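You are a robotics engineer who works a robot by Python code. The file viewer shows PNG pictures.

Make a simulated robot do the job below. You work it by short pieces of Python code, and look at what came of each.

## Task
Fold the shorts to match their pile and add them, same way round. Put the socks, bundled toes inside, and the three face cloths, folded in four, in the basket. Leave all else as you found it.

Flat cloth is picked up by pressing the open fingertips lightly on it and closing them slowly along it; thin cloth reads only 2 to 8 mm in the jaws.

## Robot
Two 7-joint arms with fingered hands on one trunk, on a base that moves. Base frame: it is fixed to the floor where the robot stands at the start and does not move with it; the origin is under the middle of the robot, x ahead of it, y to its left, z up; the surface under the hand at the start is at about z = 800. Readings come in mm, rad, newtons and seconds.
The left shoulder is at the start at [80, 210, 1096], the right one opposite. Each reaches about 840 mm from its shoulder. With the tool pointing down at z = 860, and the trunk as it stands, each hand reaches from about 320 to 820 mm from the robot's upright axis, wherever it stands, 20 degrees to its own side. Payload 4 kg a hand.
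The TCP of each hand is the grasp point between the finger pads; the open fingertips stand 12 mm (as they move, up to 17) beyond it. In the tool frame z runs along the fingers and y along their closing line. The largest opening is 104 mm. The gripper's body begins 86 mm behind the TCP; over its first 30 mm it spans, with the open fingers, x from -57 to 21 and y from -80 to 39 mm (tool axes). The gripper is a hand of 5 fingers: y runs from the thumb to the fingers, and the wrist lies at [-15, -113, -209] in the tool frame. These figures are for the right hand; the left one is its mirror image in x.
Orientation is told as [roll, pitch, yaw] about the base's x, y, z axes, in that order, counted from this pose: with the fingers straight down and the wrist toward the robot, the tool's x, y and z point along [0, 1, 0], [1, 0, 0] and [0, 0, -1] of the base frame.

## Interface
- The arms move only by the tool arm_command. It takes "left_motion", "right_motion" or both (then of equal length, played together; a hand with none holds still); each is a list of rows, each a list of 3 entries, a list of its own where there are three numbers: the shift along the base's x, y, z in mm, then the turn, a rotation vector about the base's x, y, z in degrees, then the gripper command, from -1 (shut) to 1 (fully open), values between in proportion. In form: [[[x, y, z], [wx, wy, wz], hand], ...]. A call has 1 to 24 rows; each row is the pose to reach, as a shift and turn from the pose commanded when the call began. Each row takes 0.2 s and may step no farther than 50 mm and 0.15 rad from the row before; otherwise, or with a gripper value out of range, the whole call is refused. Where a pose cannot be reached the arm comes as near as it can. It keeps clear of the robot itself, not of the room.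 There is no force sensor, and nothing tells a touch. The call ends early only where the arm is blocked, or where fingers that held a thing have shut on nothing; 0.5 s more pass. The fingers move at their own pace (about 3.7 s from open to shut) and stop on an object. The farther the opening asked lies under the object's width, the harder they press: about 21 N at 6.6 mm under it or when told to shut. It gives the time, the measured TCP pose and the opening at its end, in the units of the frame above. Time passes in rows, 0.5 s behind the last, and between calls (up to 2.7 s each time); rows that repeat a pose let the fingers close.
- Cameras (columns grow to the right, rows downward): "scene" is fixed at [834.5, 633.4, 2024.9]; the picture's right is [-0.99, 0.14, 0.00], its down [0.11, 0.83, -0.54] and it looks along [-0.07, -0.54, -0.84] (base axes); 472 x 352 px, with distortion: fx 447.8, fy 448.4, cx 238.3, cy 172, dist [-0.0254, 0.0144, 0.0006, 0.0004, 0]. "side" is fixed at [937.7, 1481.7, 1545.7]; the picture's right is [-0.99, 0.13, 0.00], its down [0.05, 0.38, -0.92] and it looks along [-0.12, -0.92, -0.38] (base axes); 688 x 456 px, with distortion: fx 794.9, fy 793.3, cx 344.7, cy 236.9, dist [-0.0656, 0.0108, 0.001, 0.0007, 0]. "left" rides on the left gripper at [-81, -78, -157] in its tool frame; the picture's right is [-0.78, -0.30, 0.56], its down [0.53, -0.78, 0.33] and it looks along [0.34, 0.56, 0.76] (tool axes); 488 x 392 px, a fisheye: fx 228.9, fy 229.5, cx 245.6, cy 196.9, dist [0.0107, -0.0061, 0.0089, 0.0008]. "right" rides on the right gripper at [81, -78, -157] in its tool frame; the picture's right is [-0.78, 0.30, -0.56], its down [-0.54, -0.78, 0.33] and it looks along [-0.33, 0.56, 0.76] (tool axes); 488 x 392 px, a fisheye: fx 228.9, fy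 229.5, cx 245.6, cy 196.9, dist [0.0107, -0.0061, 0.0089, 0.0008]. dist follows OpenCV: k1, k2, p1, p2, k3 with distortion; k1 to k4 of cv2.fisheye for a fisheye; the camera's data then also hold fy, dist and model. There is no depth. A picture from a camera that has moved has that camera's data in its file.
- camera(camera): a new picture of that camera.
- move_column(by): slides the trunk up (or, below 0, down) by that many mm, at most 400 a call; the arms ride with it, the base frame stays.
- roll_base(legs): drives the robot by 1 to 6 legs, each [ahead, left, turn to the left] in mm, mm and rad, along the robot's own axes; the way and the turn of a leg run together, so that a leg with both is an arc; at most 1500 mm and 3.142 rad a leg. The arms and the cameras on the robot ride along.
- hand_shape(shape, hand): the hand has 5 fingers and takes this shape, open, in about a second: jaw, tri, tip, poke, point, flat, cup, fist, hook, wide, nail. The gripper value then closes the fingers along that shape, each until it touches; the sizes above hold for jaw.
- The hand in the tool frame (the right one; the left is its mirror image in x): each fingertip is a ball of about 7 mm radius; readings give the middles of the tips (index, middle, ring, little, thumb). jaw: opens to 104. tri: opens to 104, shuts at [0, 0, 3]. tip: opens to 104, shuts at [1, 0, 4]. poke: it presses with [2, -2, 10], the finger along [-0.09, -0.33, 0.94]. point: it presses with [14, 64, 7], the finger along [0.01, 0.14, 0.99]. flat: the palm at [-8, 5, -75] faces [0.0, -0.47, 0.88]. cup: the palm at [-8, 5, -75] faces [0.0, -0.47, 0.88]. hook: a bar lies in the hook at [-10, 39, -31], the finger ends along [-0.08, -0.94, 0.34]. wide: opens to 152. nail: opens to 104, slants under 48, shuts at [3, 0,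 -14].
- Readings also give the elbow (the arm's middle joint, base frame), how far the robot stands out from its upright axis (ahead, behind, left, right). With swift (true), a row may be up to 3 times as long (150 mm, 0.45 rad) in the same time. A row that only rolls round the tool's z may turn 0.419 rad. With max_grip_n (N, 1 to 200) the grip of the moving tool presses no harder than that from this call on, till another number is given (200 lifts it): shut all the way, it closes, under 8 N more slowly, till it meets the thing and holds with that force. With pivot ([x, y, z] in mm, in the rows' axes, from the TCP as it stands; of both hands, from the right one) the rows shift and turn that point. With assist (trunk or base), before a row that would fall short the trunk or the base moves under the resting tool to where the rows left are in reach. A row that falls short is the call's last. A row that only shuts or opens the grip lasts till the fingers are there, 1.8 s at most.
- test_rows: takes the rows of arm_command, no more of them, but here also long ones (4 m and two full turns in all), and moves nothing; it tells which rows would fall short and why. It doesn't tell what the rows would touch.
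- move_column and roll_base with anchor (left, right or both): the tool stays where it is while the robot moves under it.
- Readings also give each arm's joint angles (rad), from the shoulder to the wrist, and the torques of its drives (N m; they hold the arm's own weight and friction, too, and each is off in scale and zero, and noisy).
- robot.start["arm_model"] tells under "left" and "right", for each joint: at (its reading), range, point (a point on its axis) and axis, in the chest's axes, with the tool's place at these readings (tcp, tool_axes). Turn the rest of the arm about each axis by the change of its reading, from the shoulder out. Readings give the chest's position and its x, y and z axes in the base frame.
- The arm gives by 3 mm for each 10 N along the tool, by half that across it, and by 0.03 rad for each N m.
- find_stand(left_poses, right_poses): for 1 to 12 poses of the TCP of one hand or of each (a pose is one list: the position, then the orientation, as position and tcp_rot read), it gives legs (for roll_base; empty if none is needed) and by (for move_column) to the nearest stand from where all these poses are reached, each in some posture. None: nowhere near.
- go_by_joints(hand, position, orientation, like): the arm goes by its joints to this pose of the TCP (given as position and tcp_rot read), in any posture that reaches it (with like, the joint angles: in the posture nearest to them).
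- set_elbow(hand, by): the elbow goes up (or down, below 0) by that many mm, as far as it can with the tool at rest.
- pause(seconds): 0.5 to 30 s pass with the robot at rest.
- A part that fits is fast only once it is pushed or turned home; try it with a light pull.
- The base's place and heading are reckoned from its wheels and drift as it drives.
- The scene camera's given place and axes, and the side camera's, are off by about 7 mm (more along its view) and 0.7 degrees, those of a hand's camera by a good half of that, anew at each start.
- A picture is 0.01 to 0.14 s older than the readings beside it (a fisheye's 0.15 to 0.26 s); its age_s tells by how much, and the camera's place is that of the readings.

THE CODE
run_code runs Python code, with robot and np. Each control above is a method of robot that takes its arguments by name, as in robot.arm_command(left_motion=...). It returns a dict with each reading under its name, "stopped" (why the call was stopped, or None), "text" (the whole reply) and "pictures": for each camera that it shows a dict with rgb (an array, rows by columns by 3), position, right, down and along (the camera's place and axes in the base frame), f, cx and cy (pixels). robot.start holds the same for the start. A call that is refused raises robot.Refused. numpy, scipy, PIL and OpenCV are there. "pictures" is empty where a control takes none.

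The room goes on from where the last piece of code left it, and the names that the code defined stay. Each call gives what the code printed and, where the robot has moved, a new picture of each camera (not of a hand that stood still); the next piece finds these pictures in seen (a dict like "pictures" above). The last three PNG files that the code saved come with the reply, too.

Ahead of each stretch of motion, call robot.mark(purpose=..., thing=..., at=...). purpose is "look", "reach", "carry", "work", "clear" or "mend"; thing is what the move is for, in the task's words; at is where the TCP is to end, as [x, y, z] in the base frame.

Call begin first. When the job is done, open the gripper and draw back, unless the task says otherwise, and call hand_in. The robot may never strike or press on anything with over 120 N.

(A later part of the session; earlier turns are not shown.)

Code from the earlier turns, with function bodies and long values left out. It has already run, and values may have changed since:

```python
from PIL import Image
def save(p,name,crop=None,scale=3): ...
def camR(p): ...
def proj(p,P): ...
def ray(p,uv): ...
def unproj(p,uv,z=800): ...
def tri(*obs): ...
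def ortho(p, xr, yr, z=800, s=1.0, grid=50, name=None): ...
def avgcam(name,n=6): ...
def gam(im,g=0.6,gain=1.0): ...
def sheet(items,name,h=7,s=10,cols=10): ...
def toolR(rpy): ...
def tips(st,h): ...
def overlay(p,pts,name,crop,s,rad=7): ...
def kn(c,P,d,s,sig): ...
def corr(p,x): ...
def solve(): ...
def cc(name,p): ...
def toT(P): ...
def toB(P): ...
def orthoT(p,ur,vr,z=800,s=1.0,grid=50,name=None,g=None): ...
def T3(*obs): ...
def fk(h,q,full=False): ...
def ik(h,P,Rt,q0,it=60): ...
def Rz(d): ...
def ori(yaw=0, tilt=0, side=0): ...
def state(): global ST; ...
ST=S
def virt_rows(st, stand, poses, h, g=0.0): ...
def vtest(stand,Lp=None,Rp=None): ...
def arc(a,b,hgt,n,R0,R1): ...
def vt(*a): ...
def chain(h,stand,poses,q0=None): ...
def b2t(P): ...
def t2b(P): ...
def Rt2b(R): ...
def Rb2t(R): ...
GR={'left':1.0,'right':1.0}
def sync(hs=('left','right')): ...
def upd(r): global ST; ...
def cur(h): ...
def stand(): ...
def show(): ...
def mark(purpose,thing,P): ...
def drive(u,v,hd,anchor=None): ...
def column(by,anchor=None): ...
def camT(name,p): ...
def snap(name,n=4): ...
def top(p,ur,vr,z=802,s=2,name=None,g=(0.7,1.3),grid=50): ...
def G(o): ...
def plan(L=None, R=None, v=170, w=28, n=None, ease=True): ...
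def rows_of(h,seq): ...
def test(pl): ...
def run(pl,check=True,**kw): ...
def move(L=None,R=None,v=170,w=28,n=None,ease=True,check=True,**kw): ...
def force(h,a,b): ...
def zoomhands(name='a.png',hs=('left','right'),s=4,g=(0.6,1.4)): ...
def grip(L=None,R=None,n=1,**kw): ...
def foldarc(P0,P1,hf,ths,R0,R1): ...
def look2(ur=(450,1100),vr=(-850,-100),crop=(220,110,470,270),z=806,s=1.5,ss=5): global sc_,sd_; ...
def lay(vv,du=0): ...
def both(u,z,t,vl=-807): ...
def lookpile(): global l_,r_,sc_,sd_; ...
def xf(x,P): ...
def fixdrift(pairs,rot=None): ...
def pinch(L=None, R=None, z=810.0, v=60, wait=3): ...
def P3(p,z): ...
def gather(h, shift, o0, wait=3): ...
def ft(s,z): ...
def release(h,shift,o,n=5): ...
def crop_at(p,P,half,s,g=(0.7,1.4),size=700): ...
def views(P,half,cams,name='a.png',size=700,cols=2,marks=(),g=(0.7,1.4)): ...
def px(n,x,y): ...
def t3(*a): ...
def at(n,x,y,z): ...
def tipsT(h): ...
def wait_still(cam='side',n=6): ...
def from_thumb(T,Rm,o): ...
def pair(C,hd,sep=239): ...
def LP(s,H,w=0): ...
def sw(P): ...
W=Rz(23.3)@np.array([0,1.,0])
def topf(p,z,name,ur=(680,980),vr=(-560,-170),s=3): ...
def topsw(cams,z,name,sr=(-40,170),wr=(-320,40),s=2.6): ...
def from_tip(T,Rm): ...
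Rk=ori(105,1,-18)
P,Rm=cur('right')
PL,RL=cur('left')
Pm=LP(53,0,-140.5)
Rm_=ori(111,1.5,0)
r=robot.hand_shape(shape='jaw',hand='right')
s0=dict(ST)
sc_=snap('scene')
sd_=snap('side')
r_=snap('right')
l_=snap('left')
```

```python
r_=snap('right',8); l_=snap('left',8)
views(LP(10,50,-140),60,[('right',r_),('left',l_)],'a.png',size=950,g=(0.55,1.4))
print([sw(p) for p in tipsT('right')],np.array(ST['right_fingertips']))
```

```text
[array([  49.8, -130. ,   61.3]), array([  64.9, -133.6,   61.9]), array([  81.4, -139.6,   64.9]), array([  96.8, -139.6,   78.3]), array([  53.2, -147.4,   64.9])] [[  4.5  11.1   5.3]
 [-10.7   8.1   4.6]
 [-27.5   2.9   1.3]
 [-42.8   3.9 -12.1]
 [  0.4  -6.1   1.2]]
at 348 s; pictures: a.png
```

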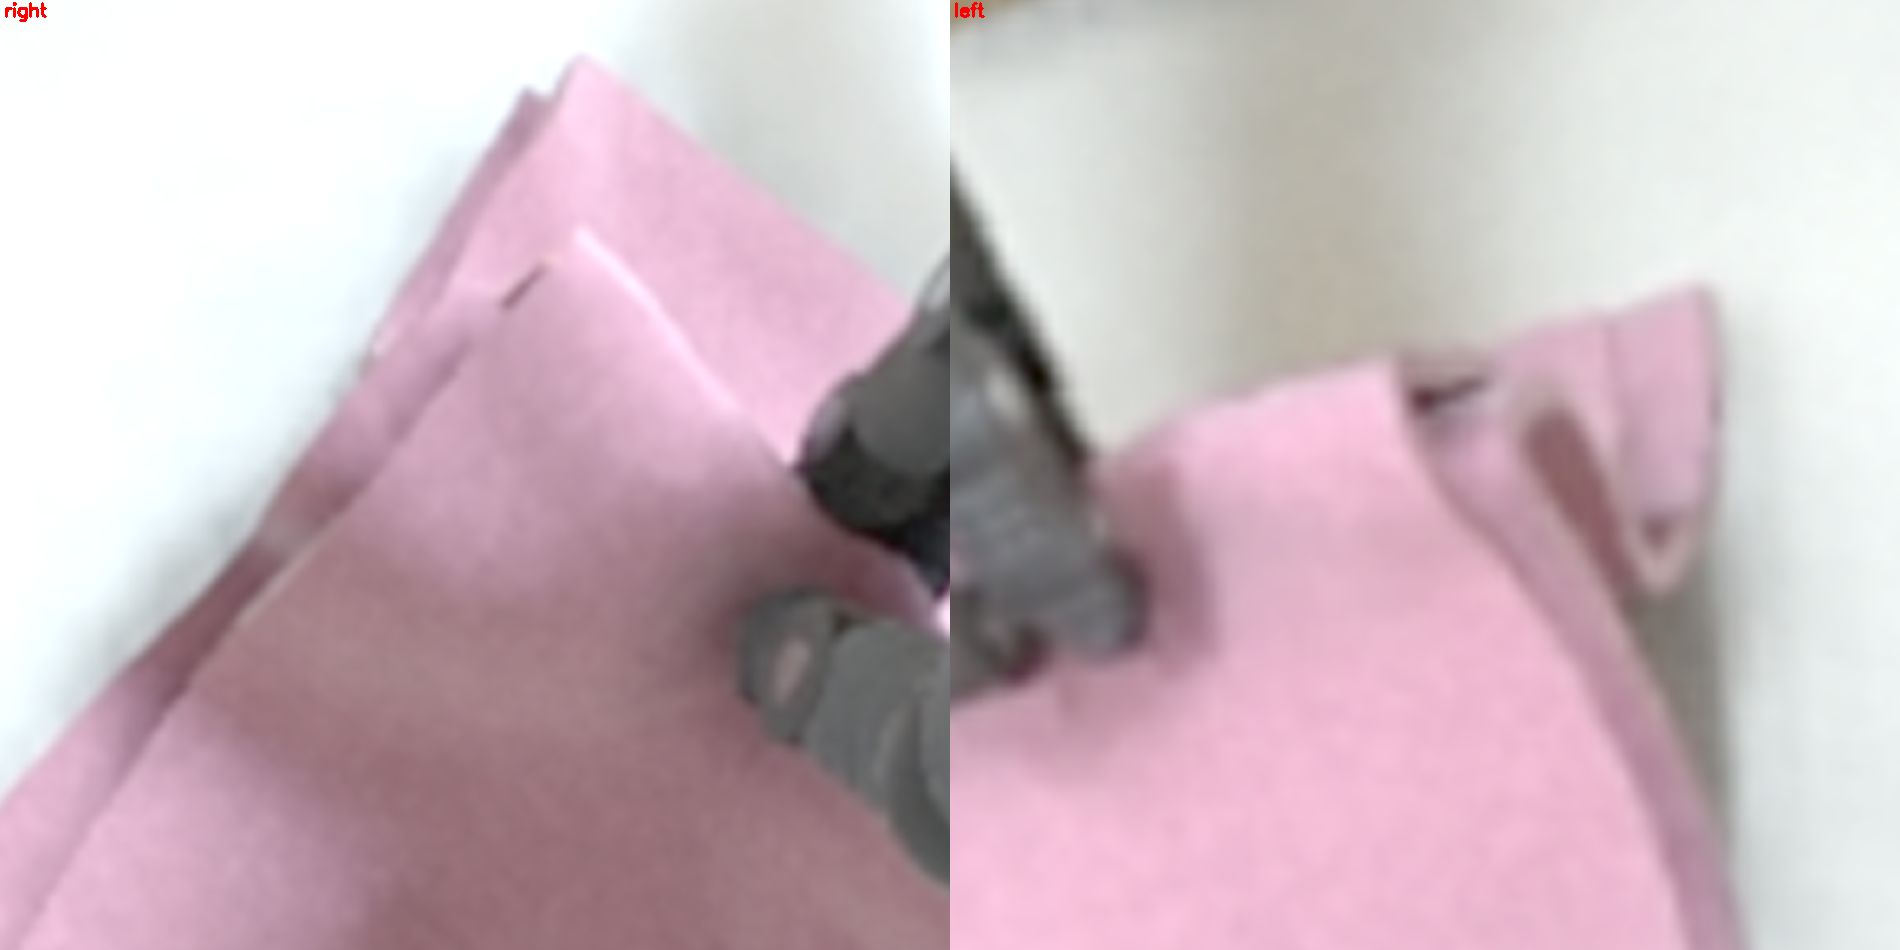

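```python
mark('work','pink face cloth',Pm+[0,-10,145])
move(R=[(Pm+[0,-3,100],Rm_),(Pm+[0,-10,145],ori(108,6))],v=70); show()
sc_=snap('scene'); sd_=snap('side'); r_=snap('right'); l_=snap('left')
views(LP(45,85,-148),130,[('side',sd_),('scene',sc_),('right',r_),('left',l_)],'a.png',size=800,g=(0.6,1.3))
```

```text
left tcp [ 759.7 -180.4  903. ] err [-0.4  0.3 -0. ] open 27.7 elbow [ 423.   91. 1182.] q [ 1.29  1.49 -1.93  1.74  2.07 -0.51 -0.86] tq [ 1.32 10.19  5.24  1.2   0.37  0.6   0.28]
right tcp [ 820.3 -384.2  958.4] err [ 1.  -0.7 -1.1] open 1.7 elbow [ 642. -685. 1075.] q [ 0.19  1.18 -0.96  0.98  1.6  -1.55 -1.21] tq [ 0.28 14.08  4.    3.41  1.14  0.46  0.2 ]
stand [ 292.5 -417.1    1.1 1199.6] t 349.8
at 354 s; pictures: scene, right, side, a.png
```

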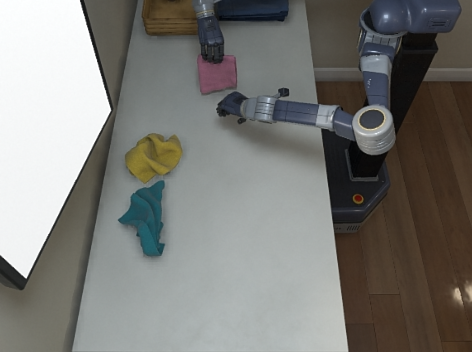

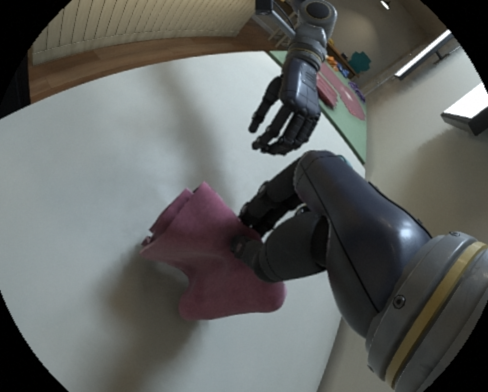

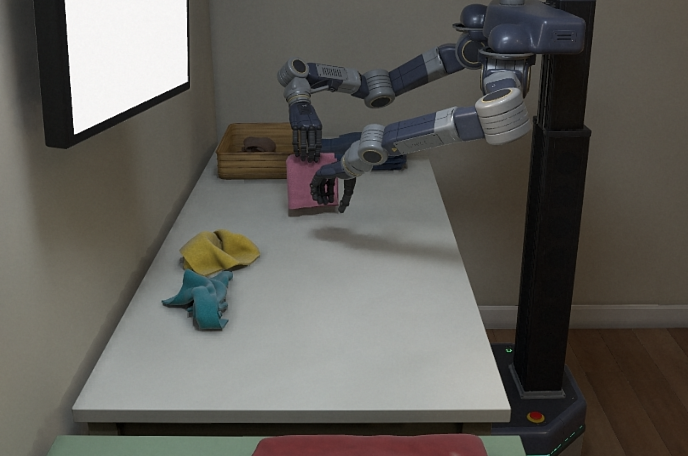

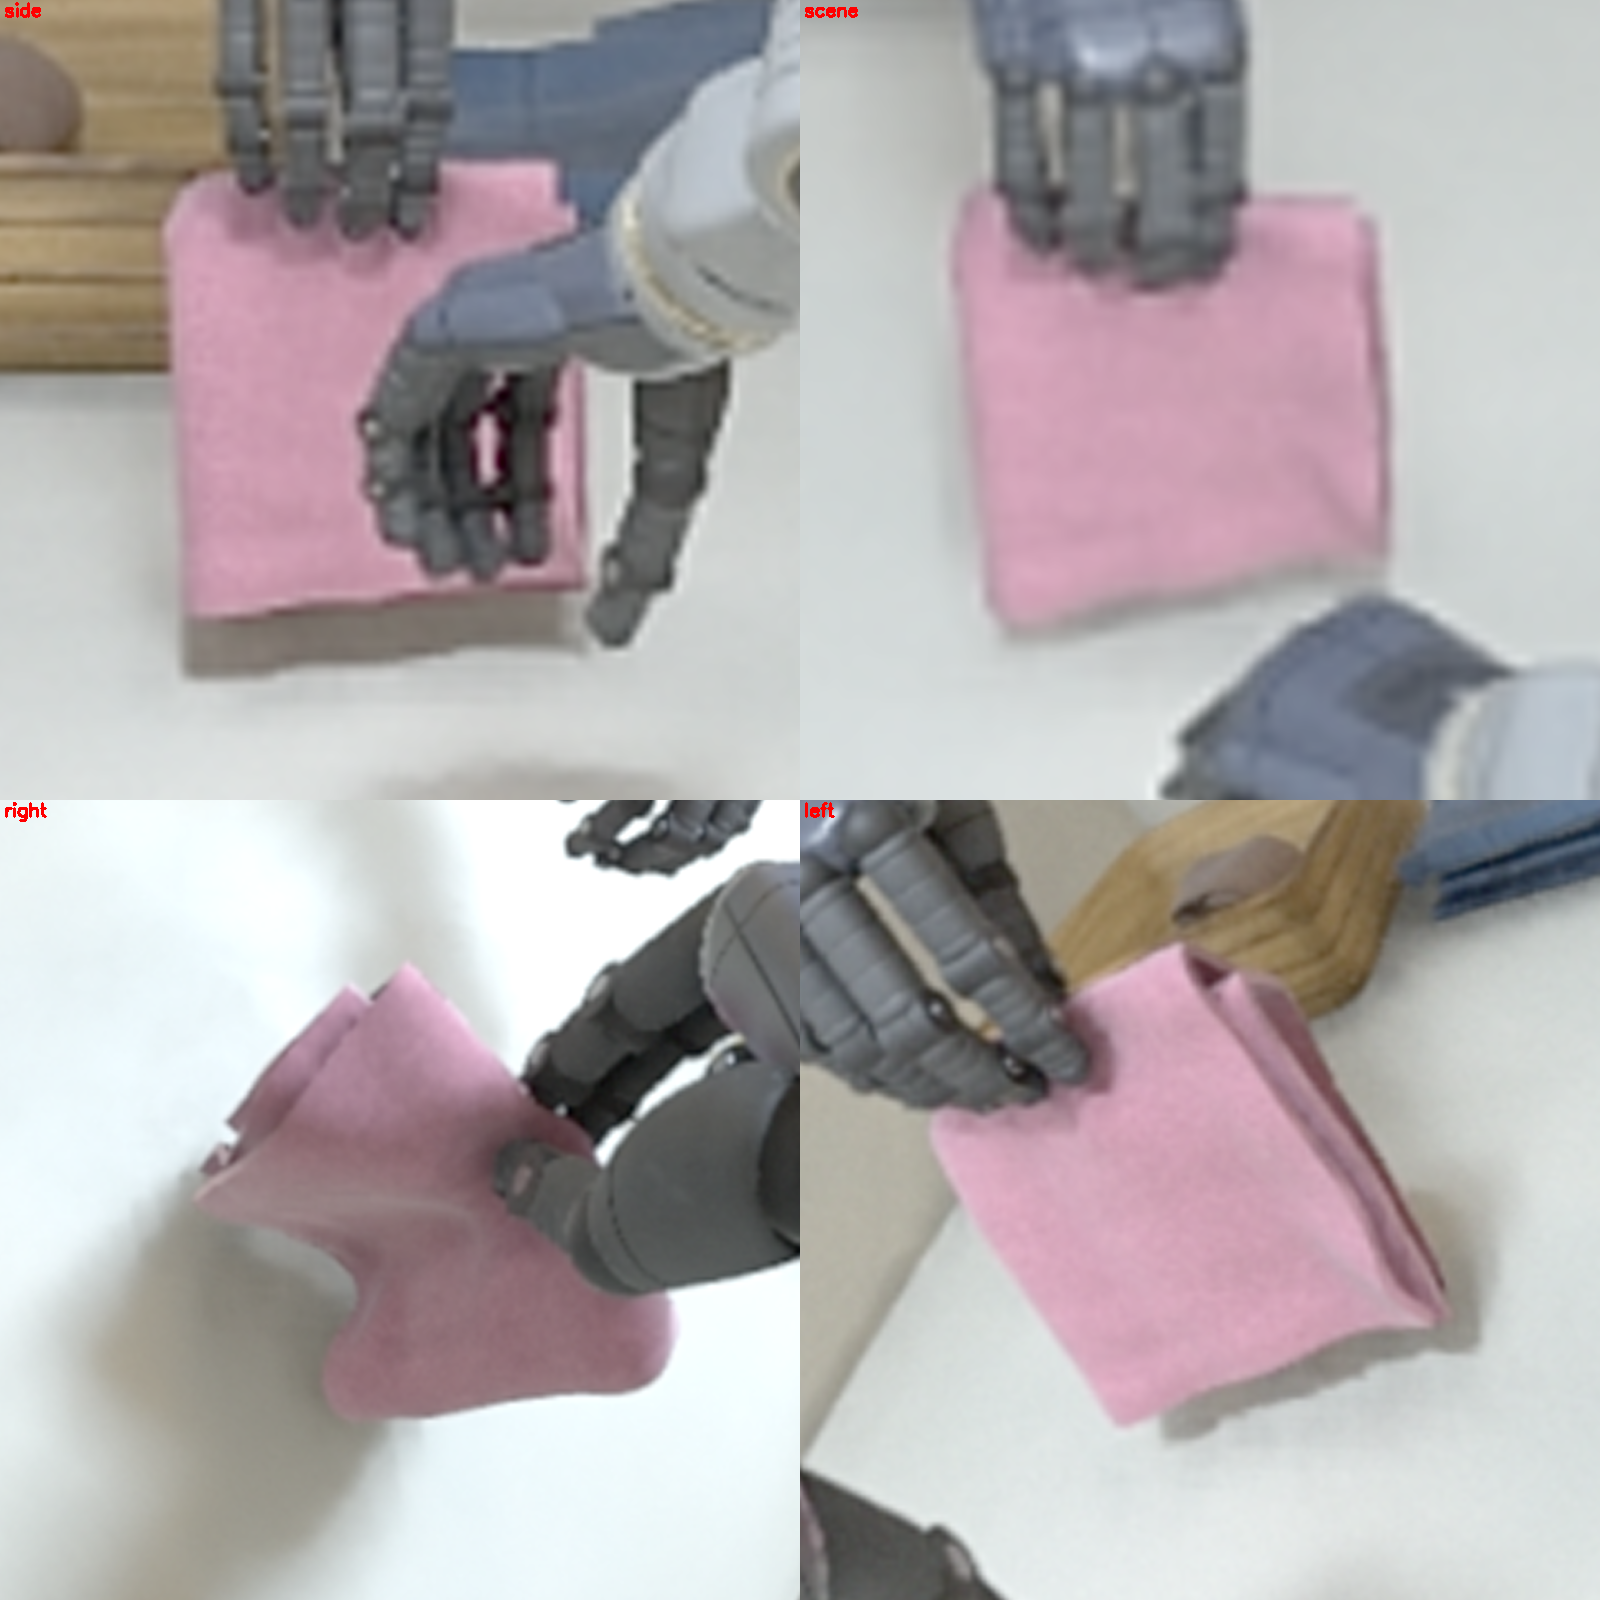

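```python
sc_=snap('scene'); sd_=snap('side'); r_=snap('right'); l_=snap('left')
views(LP(45,85,-148),130,[('side',sd_),('scene',sc_),('right',r_),('left',l_)],'a.png',size=800,g=(0.6,1.3))
Pt=cur('right')[0]; Ry=Rz(108)
def hl(P): return (Ry.T@(np.array(P)-Pt)).round(1)  # along fingers, to the left, up
print('F tube',hl(t3(('side',190,615),('scene',1010,632),('left',1122,1425))[0]))
print('F corner',hl(t3(('side',580,578),('scene',1382,555),('left',1435,1325))[0]))
print('ridge near',hl(t3(('side',555,162),('right',407,963),('left',1180,943))[0]))
print('ridge low',hl(t3(('side',578,210),('right',350,987),('left',1235,973))[0]))
for z in (825,835,845): print(z,'T corner',hl(at('right',197,1200,z)),'T mid',hl(at('right',350,1275,z)),'T tube',hl(at('right',345,1415,z)))
top(r_,(720,920),(-500,-300),z=830,s=4,name='b.png',grid=20);
```

```text
F tube [  17.4  -69.1 -133.4]
F corner [  31.1   55.4 -128.8]
ridge near [19.  51.4  8.8]
ridge low [16.6 58.6 -7.5]
825 T corner [ -12.6   56.6 -134.5] T mid [ -10.2   -9.  -134.5] T tube [ -62.2  -26.3 -134.5]
835 T corner [ -15.6   57.4 -124.5] T mid [ -13.2   -6.  -124.5] T tube [ -63.3  -22.5 -124.5]
845 T corner [ -18.3   58.2 -114.5] T mid [ -16.1   -2.8 -114.5] T tube [ -64.4  -18.8 -114.5]
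at 354 s; pictures: a.png, b.png
```

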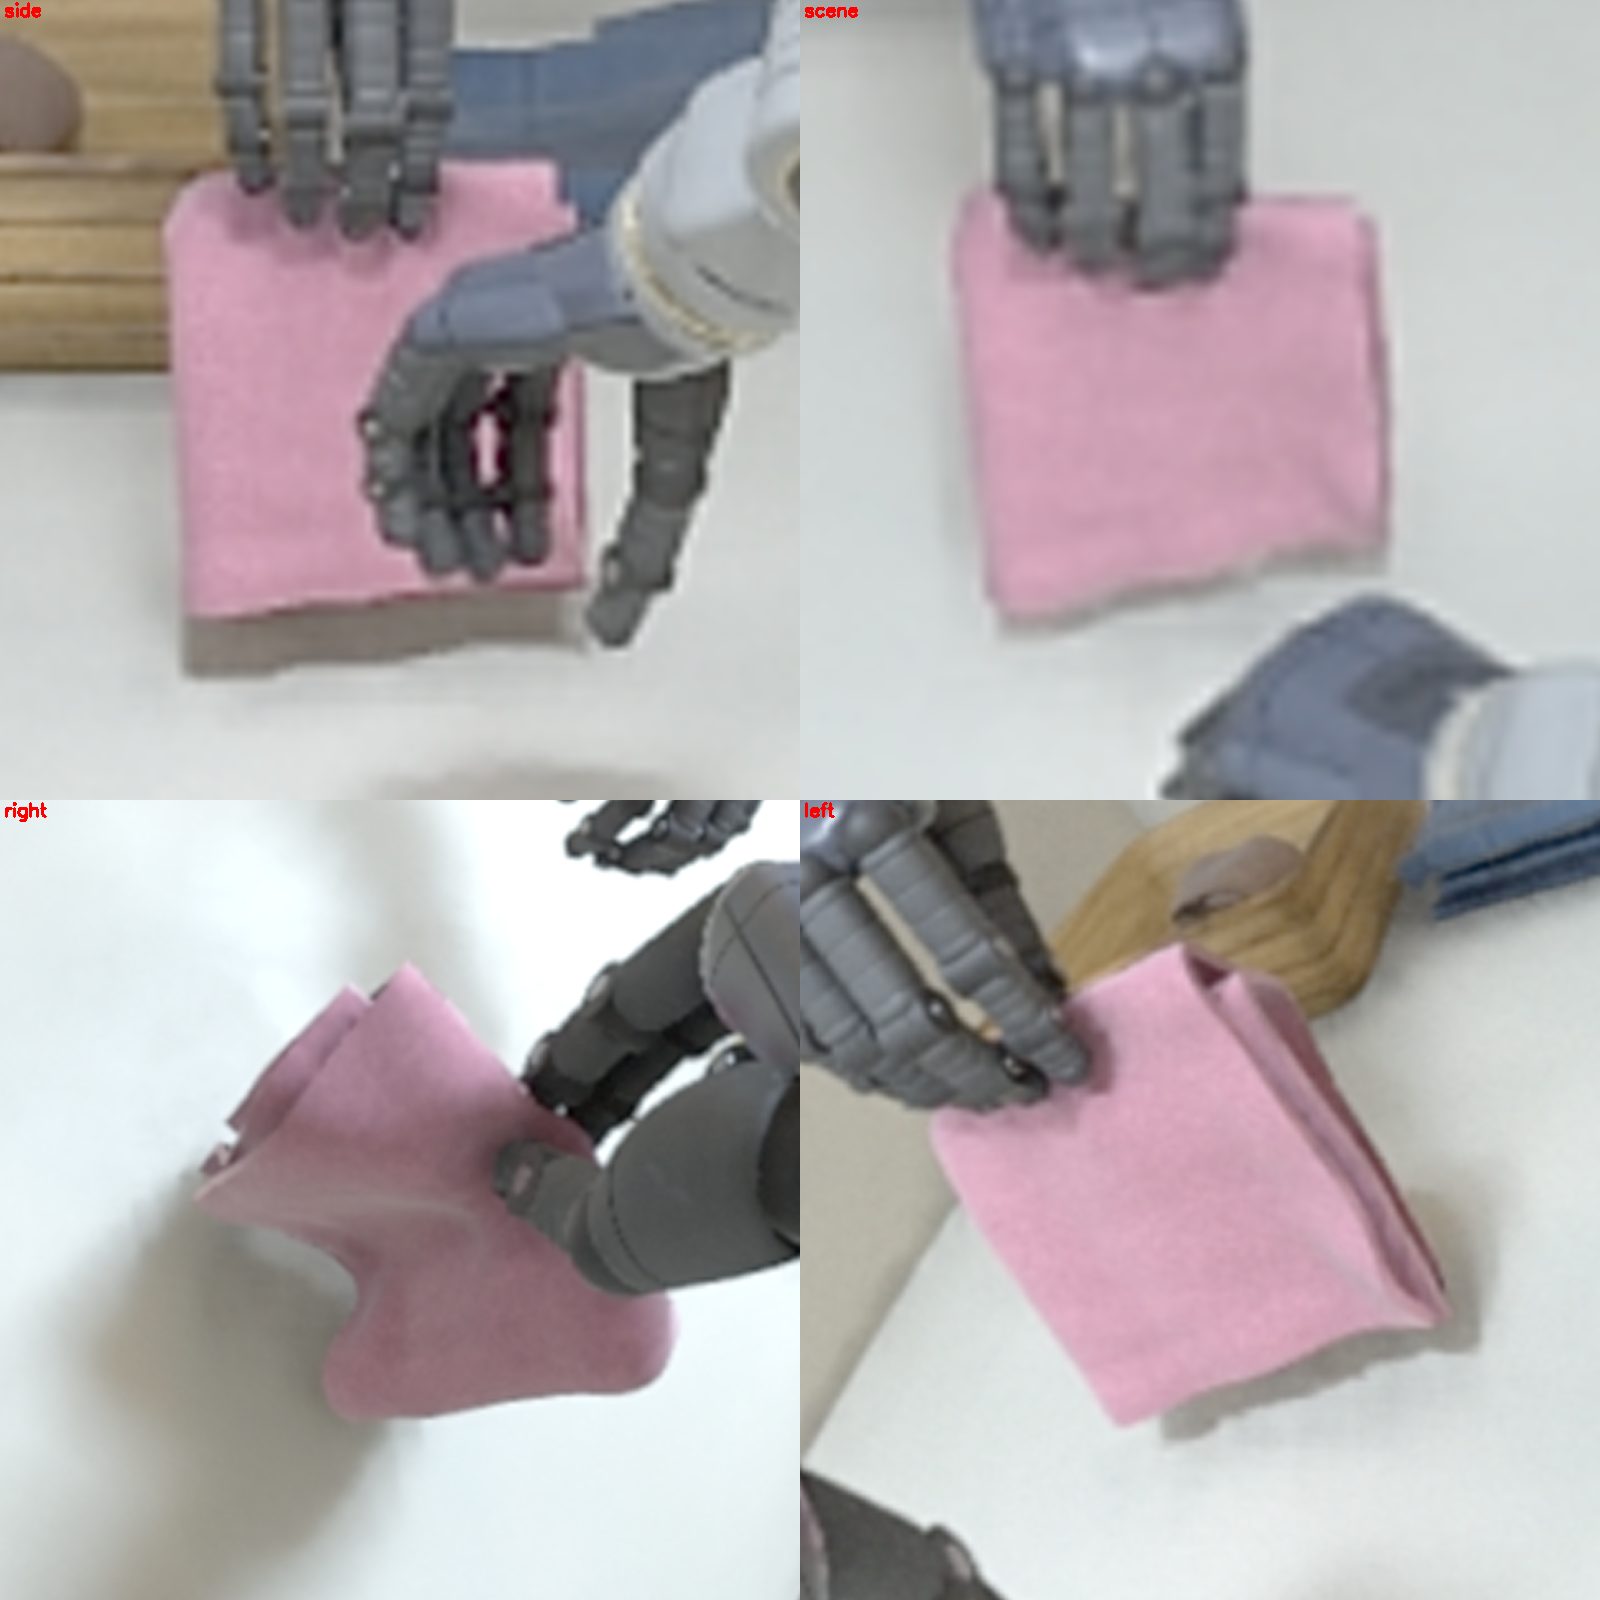

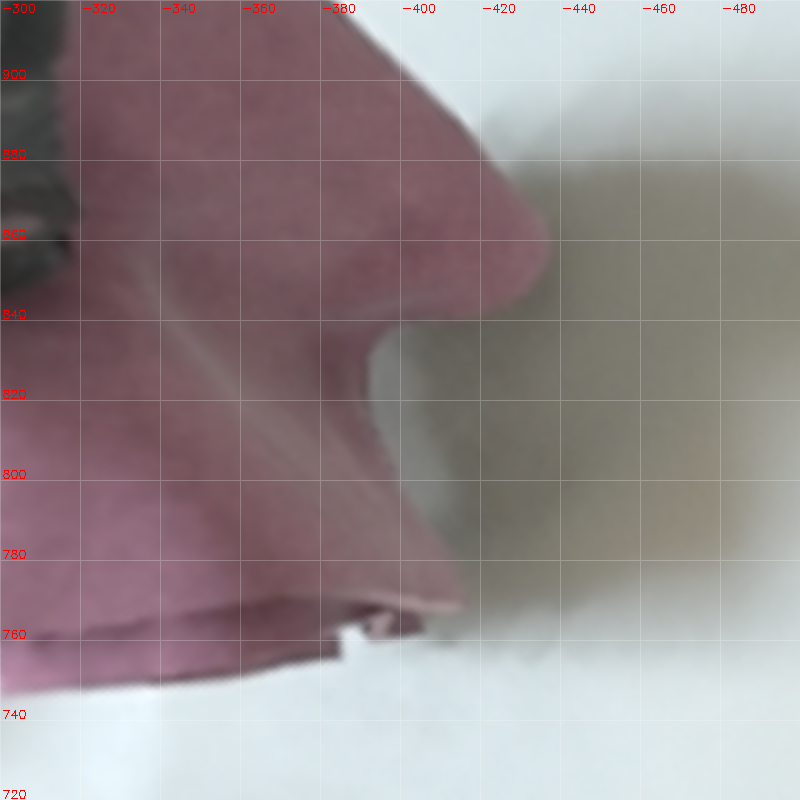

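```python
mark('carry','pink face cloth',(950,-780,1005))
pl=plan(R=[((850,-480,1020),ori(80,5)),((905,-650,1042),ori(35,4)),((948,-775,1035),ori(2,3)),((950,-780,1005),ori(0,3))],v=140,w=34)
run(pl); show()
sc_=snap('scene'); sd_=snap('side'); r_=snap('right'); l_=snap('left'); rA=r_
views((970,-790,890),190,[('side',sd_),('right',r_)],'a.png',size=950,g=(0.6,1.3))
```

```text
left tcp [ 759.8 -181.2  903.1] err [-0.4 -0.5  0.1] open 27.7 elbow [ 423.   91. 1182.] q [ 1.29  1.49 -1.93  1.74  2.07 -0.51 -0.87] tq [1.54 9.94 5.15 1.3  0.35 0.61 0.32]
right tcp [ 950.9 -780.  1004.2] err [ 0.9 -0.  -0.8] open 1.3 elbow [ 553. -836. 1085.] q [ 0.84  1.21 -0.93  1.16  0.88 -1.26  0.09] tq [ 0.44 14.76  3.88  3.12 -0.01  1.01  0.18]
stand [ 292.5 -417.1    1.1 1200.9] t 359.1
at 359 s; pictures: scene, right, side, a.png
```

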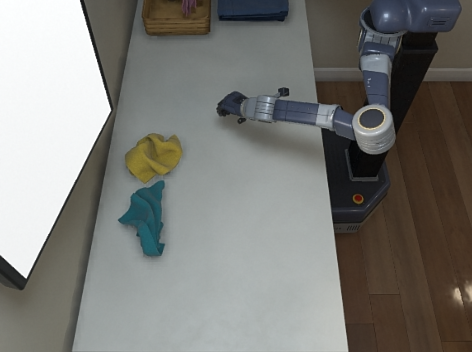

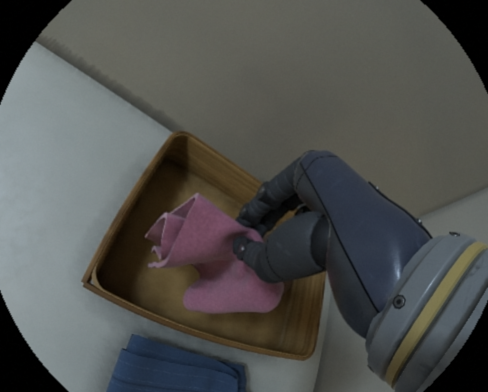

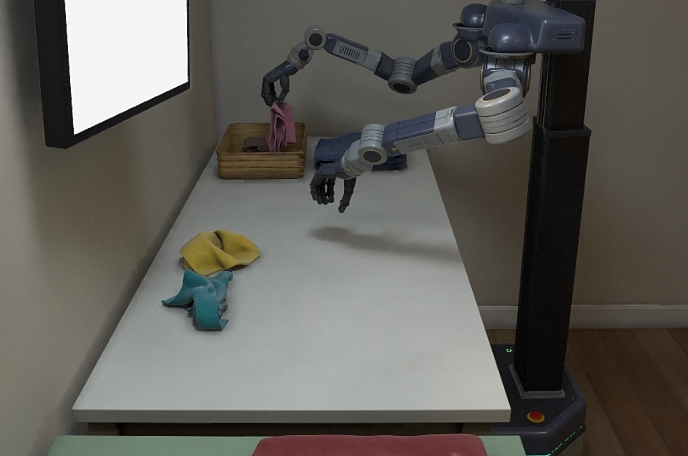

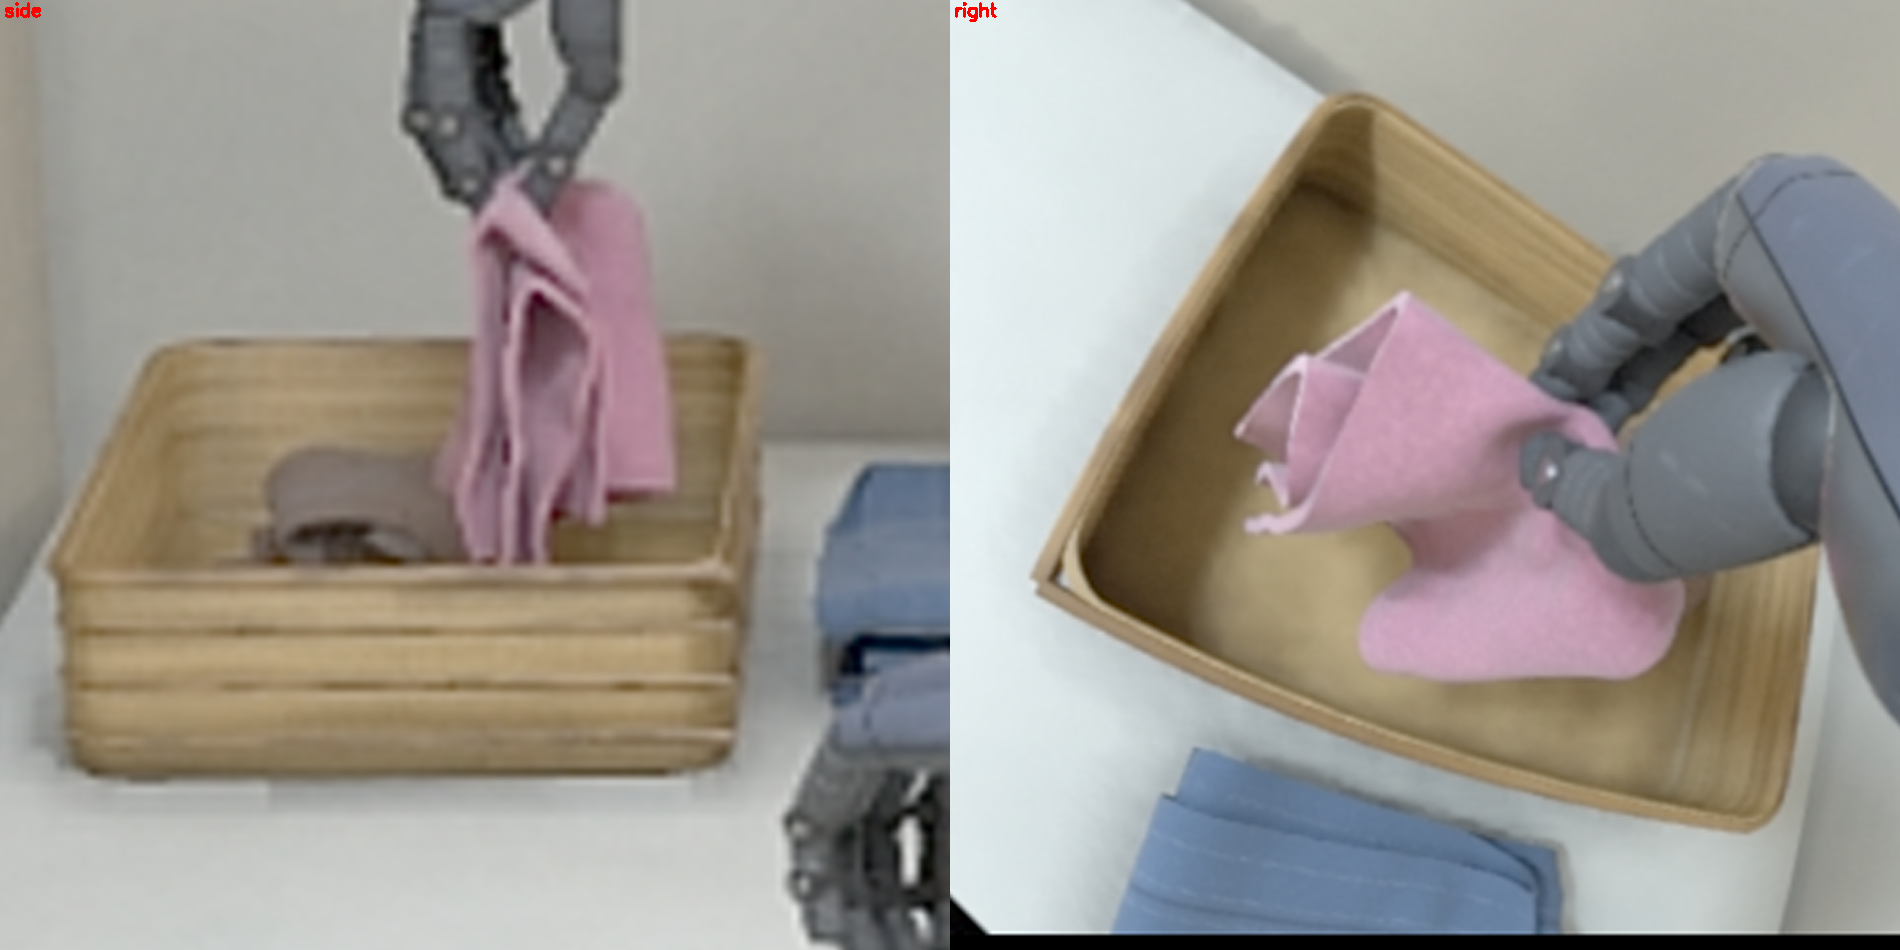

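```python
sc_=snap('scene',8); sd_=snap('side',8); r_=snap('right',8)
views((950,-740,880),90,[('side',sd_),('scene',sc_),('right',r_)],'a.png',size=660,cols=3,g=(0.55,1.4))
for z in (800,806,812): top(r_,(850,1140),(-1060,-660),z=z,s=1.5,name='t%d.png'%z,grid=20)
Image.fromarray(np.hstack([np.array(Image.open('t%d.png'%z)) for z in (800,806,812)])).save('b.png')
print(r_['position'])
```

```text
[ 867.63 -702.06 1153.1 ]
at 359 s; pictures: t806.png, t812.png, b.png
```

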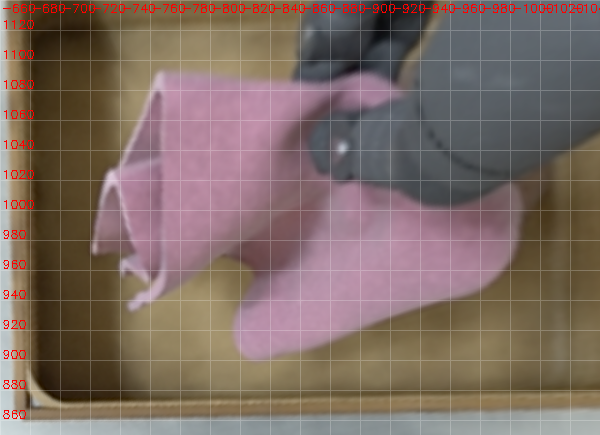

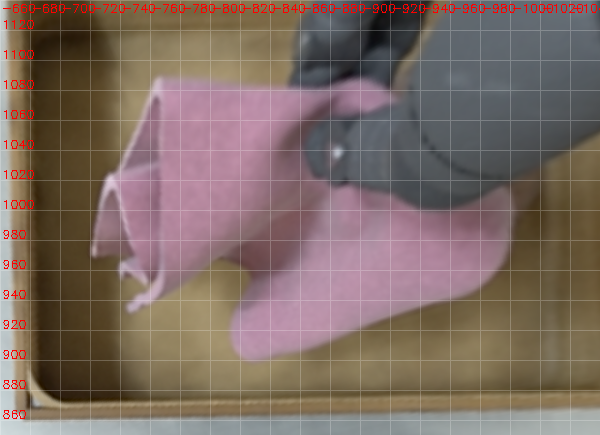

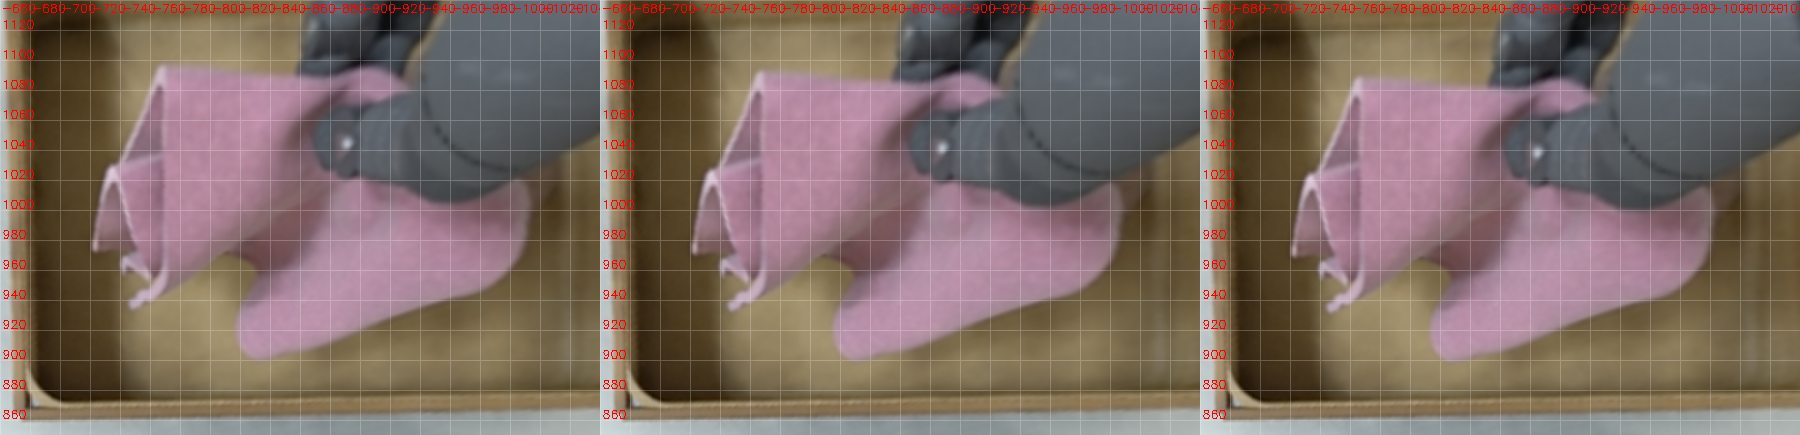

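```python
mark('carry','pink face cloth',(1064,-782,831))
move(R=[((930,-782,970),ori(0,2)),((926,-782,948),ori(0,0)),((952,-782,936),ori(0,-2)),((1000,-782,893),ori(0,-5))],v=65); show()
sc_=snap('scene'); sd_=snap('side'); r_=snap('right')
views((980,-785,850),130,[('side',sd_),('right',r_)],'a.png',size=950,g=(0.6,1.3))
```

```text
left tcp [ 759.8 -181.   903.1] err [-0.3 -0.3  0.1] open 27.7 elbow [ 423.   91. 1182.] q [ 1.29  1.49 -1.93  1.74  2.07 -0.51 -0.87] tq [1.27 9.84 5.05 1.07 0.36 0.58 0.27]
right tcp [1000.8 -781.9  892.2] err [ 0.8  0.1 -0.8] open 1.3 elbow [ 604. -784. 1090.] q [ 0.58  1.23 -0.93  0.59  0.92 -1.05 -0.11] tq [ 0.39 16.65  2.17  4.29  0.13  0.99  0.12]
stand [ 292.5 -417.1    1.1 1200.7] t 362.4
at 363 s; pictures: scene, right, side, a.png
```

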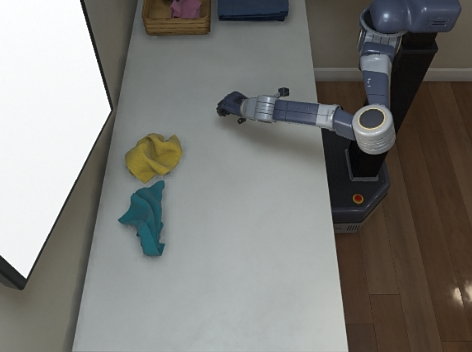

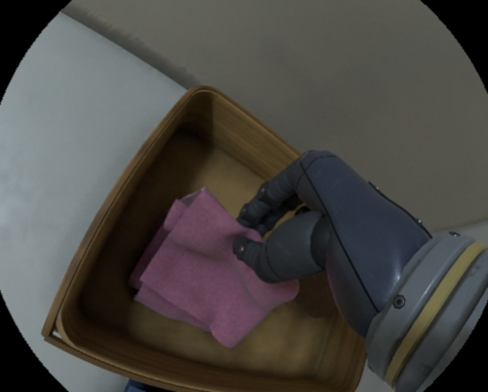

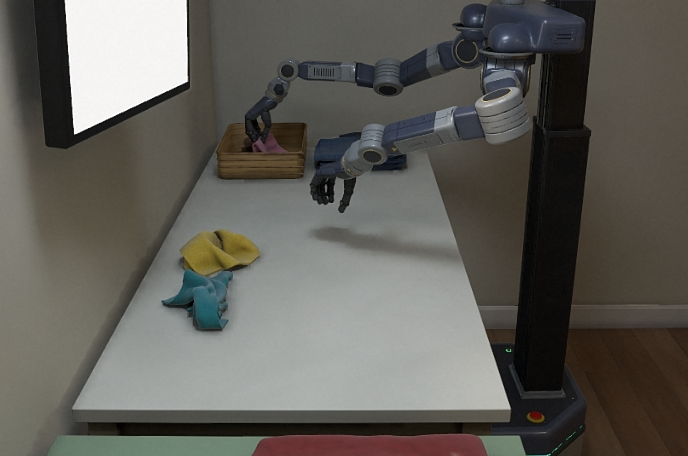

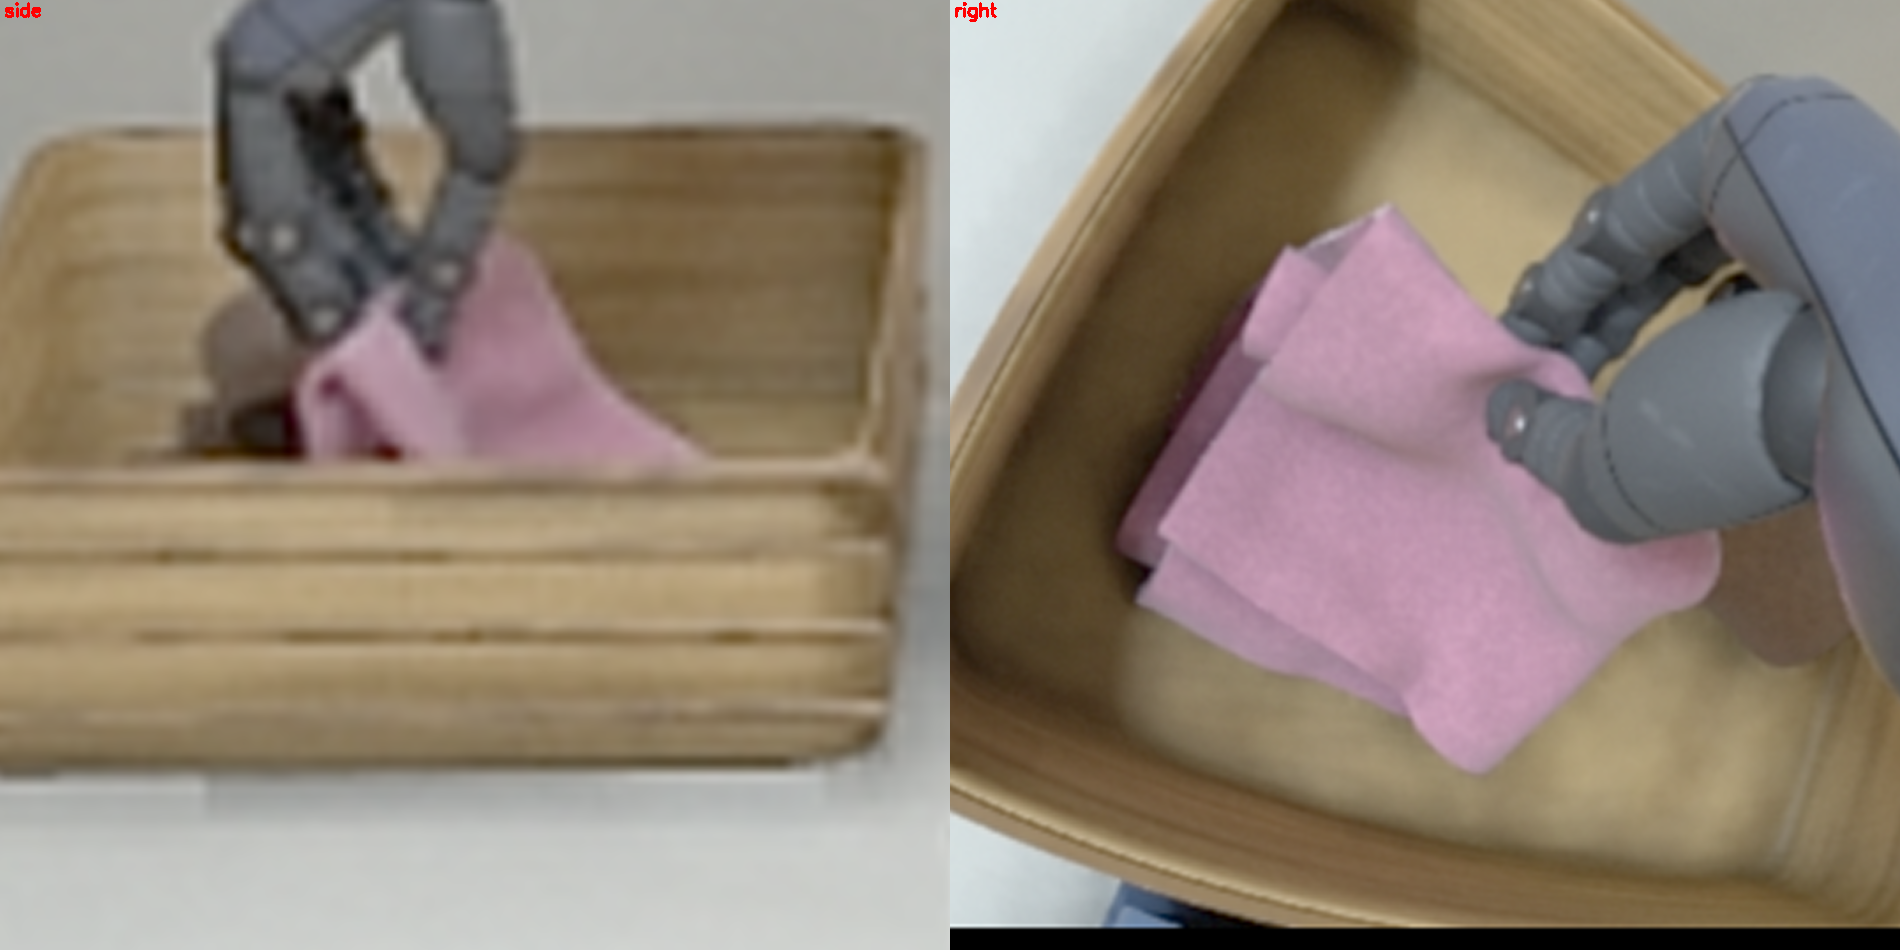

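```python
Re=ori(0,0)
pl=plan(R=[((1035,-782,860),ori(0,-3)),((1060,-782,834),Re)],v=60)
pl['right']+=[(np.array([1060-1.2*i,-782,834+0.8*i]),Re,G(30)) for i in range(1,7)]
run(pl)
mark('clear','pink face cloth',(1010,-760,950))
move(R=[((1052,-782,870),Re,32),((1010,-760,950),ori(8,4),32)],v=120); show()
sc_=snap('scene'); sd_=snap('side'); r_=snap('right')
views((1000,-785,820),130,[('side',sd_),('right',r_)],'a.png',size=950,g=(0.6,1.3))
top(r_,(850,1140),(-1060,-660),z=816,s=3,name='b.png',grid=20);
```

```text
NOT RUN: right hand would fall short: row 6, 7, 8, 9, 10, 11, 12, 13, 14, 15 (row 6: joint 4 at its end (1 is at the shoulder); short by 5.0 mm and 0.0 rad; the last pose is in reach with the trunk moved by -50.0 mm; with assist the robot looks for a place from which the rows are in reach)
Traceback (most recent call last):
  File "code119", line 4, in <module>
    run(pl)
    ~~~^^^^
  File "code13", line 41, in run
    if 'every row is in reach' not in t: print('NOT RUN:',t); raise RuntimeError('reach')
                                                              ^^^^^^^^^^^^^^^^^^^^^^^^^^^
RuntimeError: reach
at 363 s; pictures: scene, side
```

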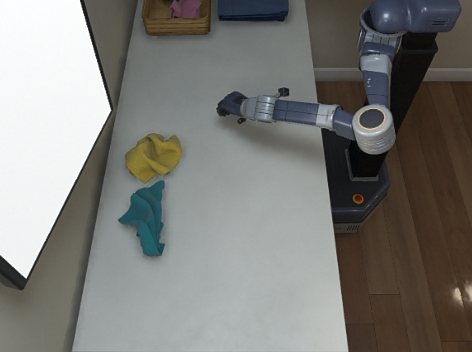

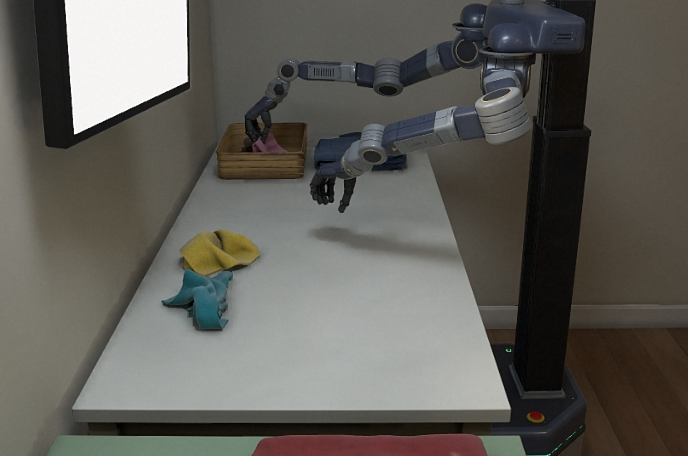

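```python
for tl in (6,9,12,15):
    Re=ori(-3,tl)
    pl=plan(R=[((1035,-782,861),ori(-1,tl*0.3)),((1060,-782,835),Re)],v=60)
    pl['right']+=[(np.array([1060-1.2*i,-782,835+0.9*i]),Re,G(30)) for i in range(1,7)]
    if 'every row is in reach' in test(pl): break
print(tl); run(pl)
mark('clear','pink face cloth',(1010,-760,950))
move(R=[((1052,-782,872),Re,32),((1010,-760,950),ori(8,6),32)],v=120); show()
sc_=snap('scene'); sd_=snap('side'); r_=snap('right')
views((1000,-785,820),130,[('side',sd_),('right',r_)],'a.png',size=950,g=(0.6,1.3))
top(r_,(850,1140),(-1060,-660),z=816,s=3,name='b.png',grid=20);
```

```text
6
left tcp [ 759.9 -181.1  903.1] err [-0.2 -0.4  0.1] open 27.7 elbow [ 423.   91. 1182.] q [ 1.29  1.49 -1.93  1.74  2.07 -0.51 -0.86] tq [ 1.28 10.04  5.32  1.1   0.35  0.6   0.33]
right tcp [1010.9 -759.1  950.1] err [0.9 0.9 0.1] open 32.3 elbow [ 584. -804. 1082.] q [ 0.68  1.2  -0.93  0.84  0.98 -1.01 -0.17] tq [ 0.68 15.6   2.83  4.23  0.11  1.18  0.13]
stand [ 292.5 -417.1    1.1 1200.3] t 367.7
at 368 s; pictures: scene, right, side, a.png, b.png
```

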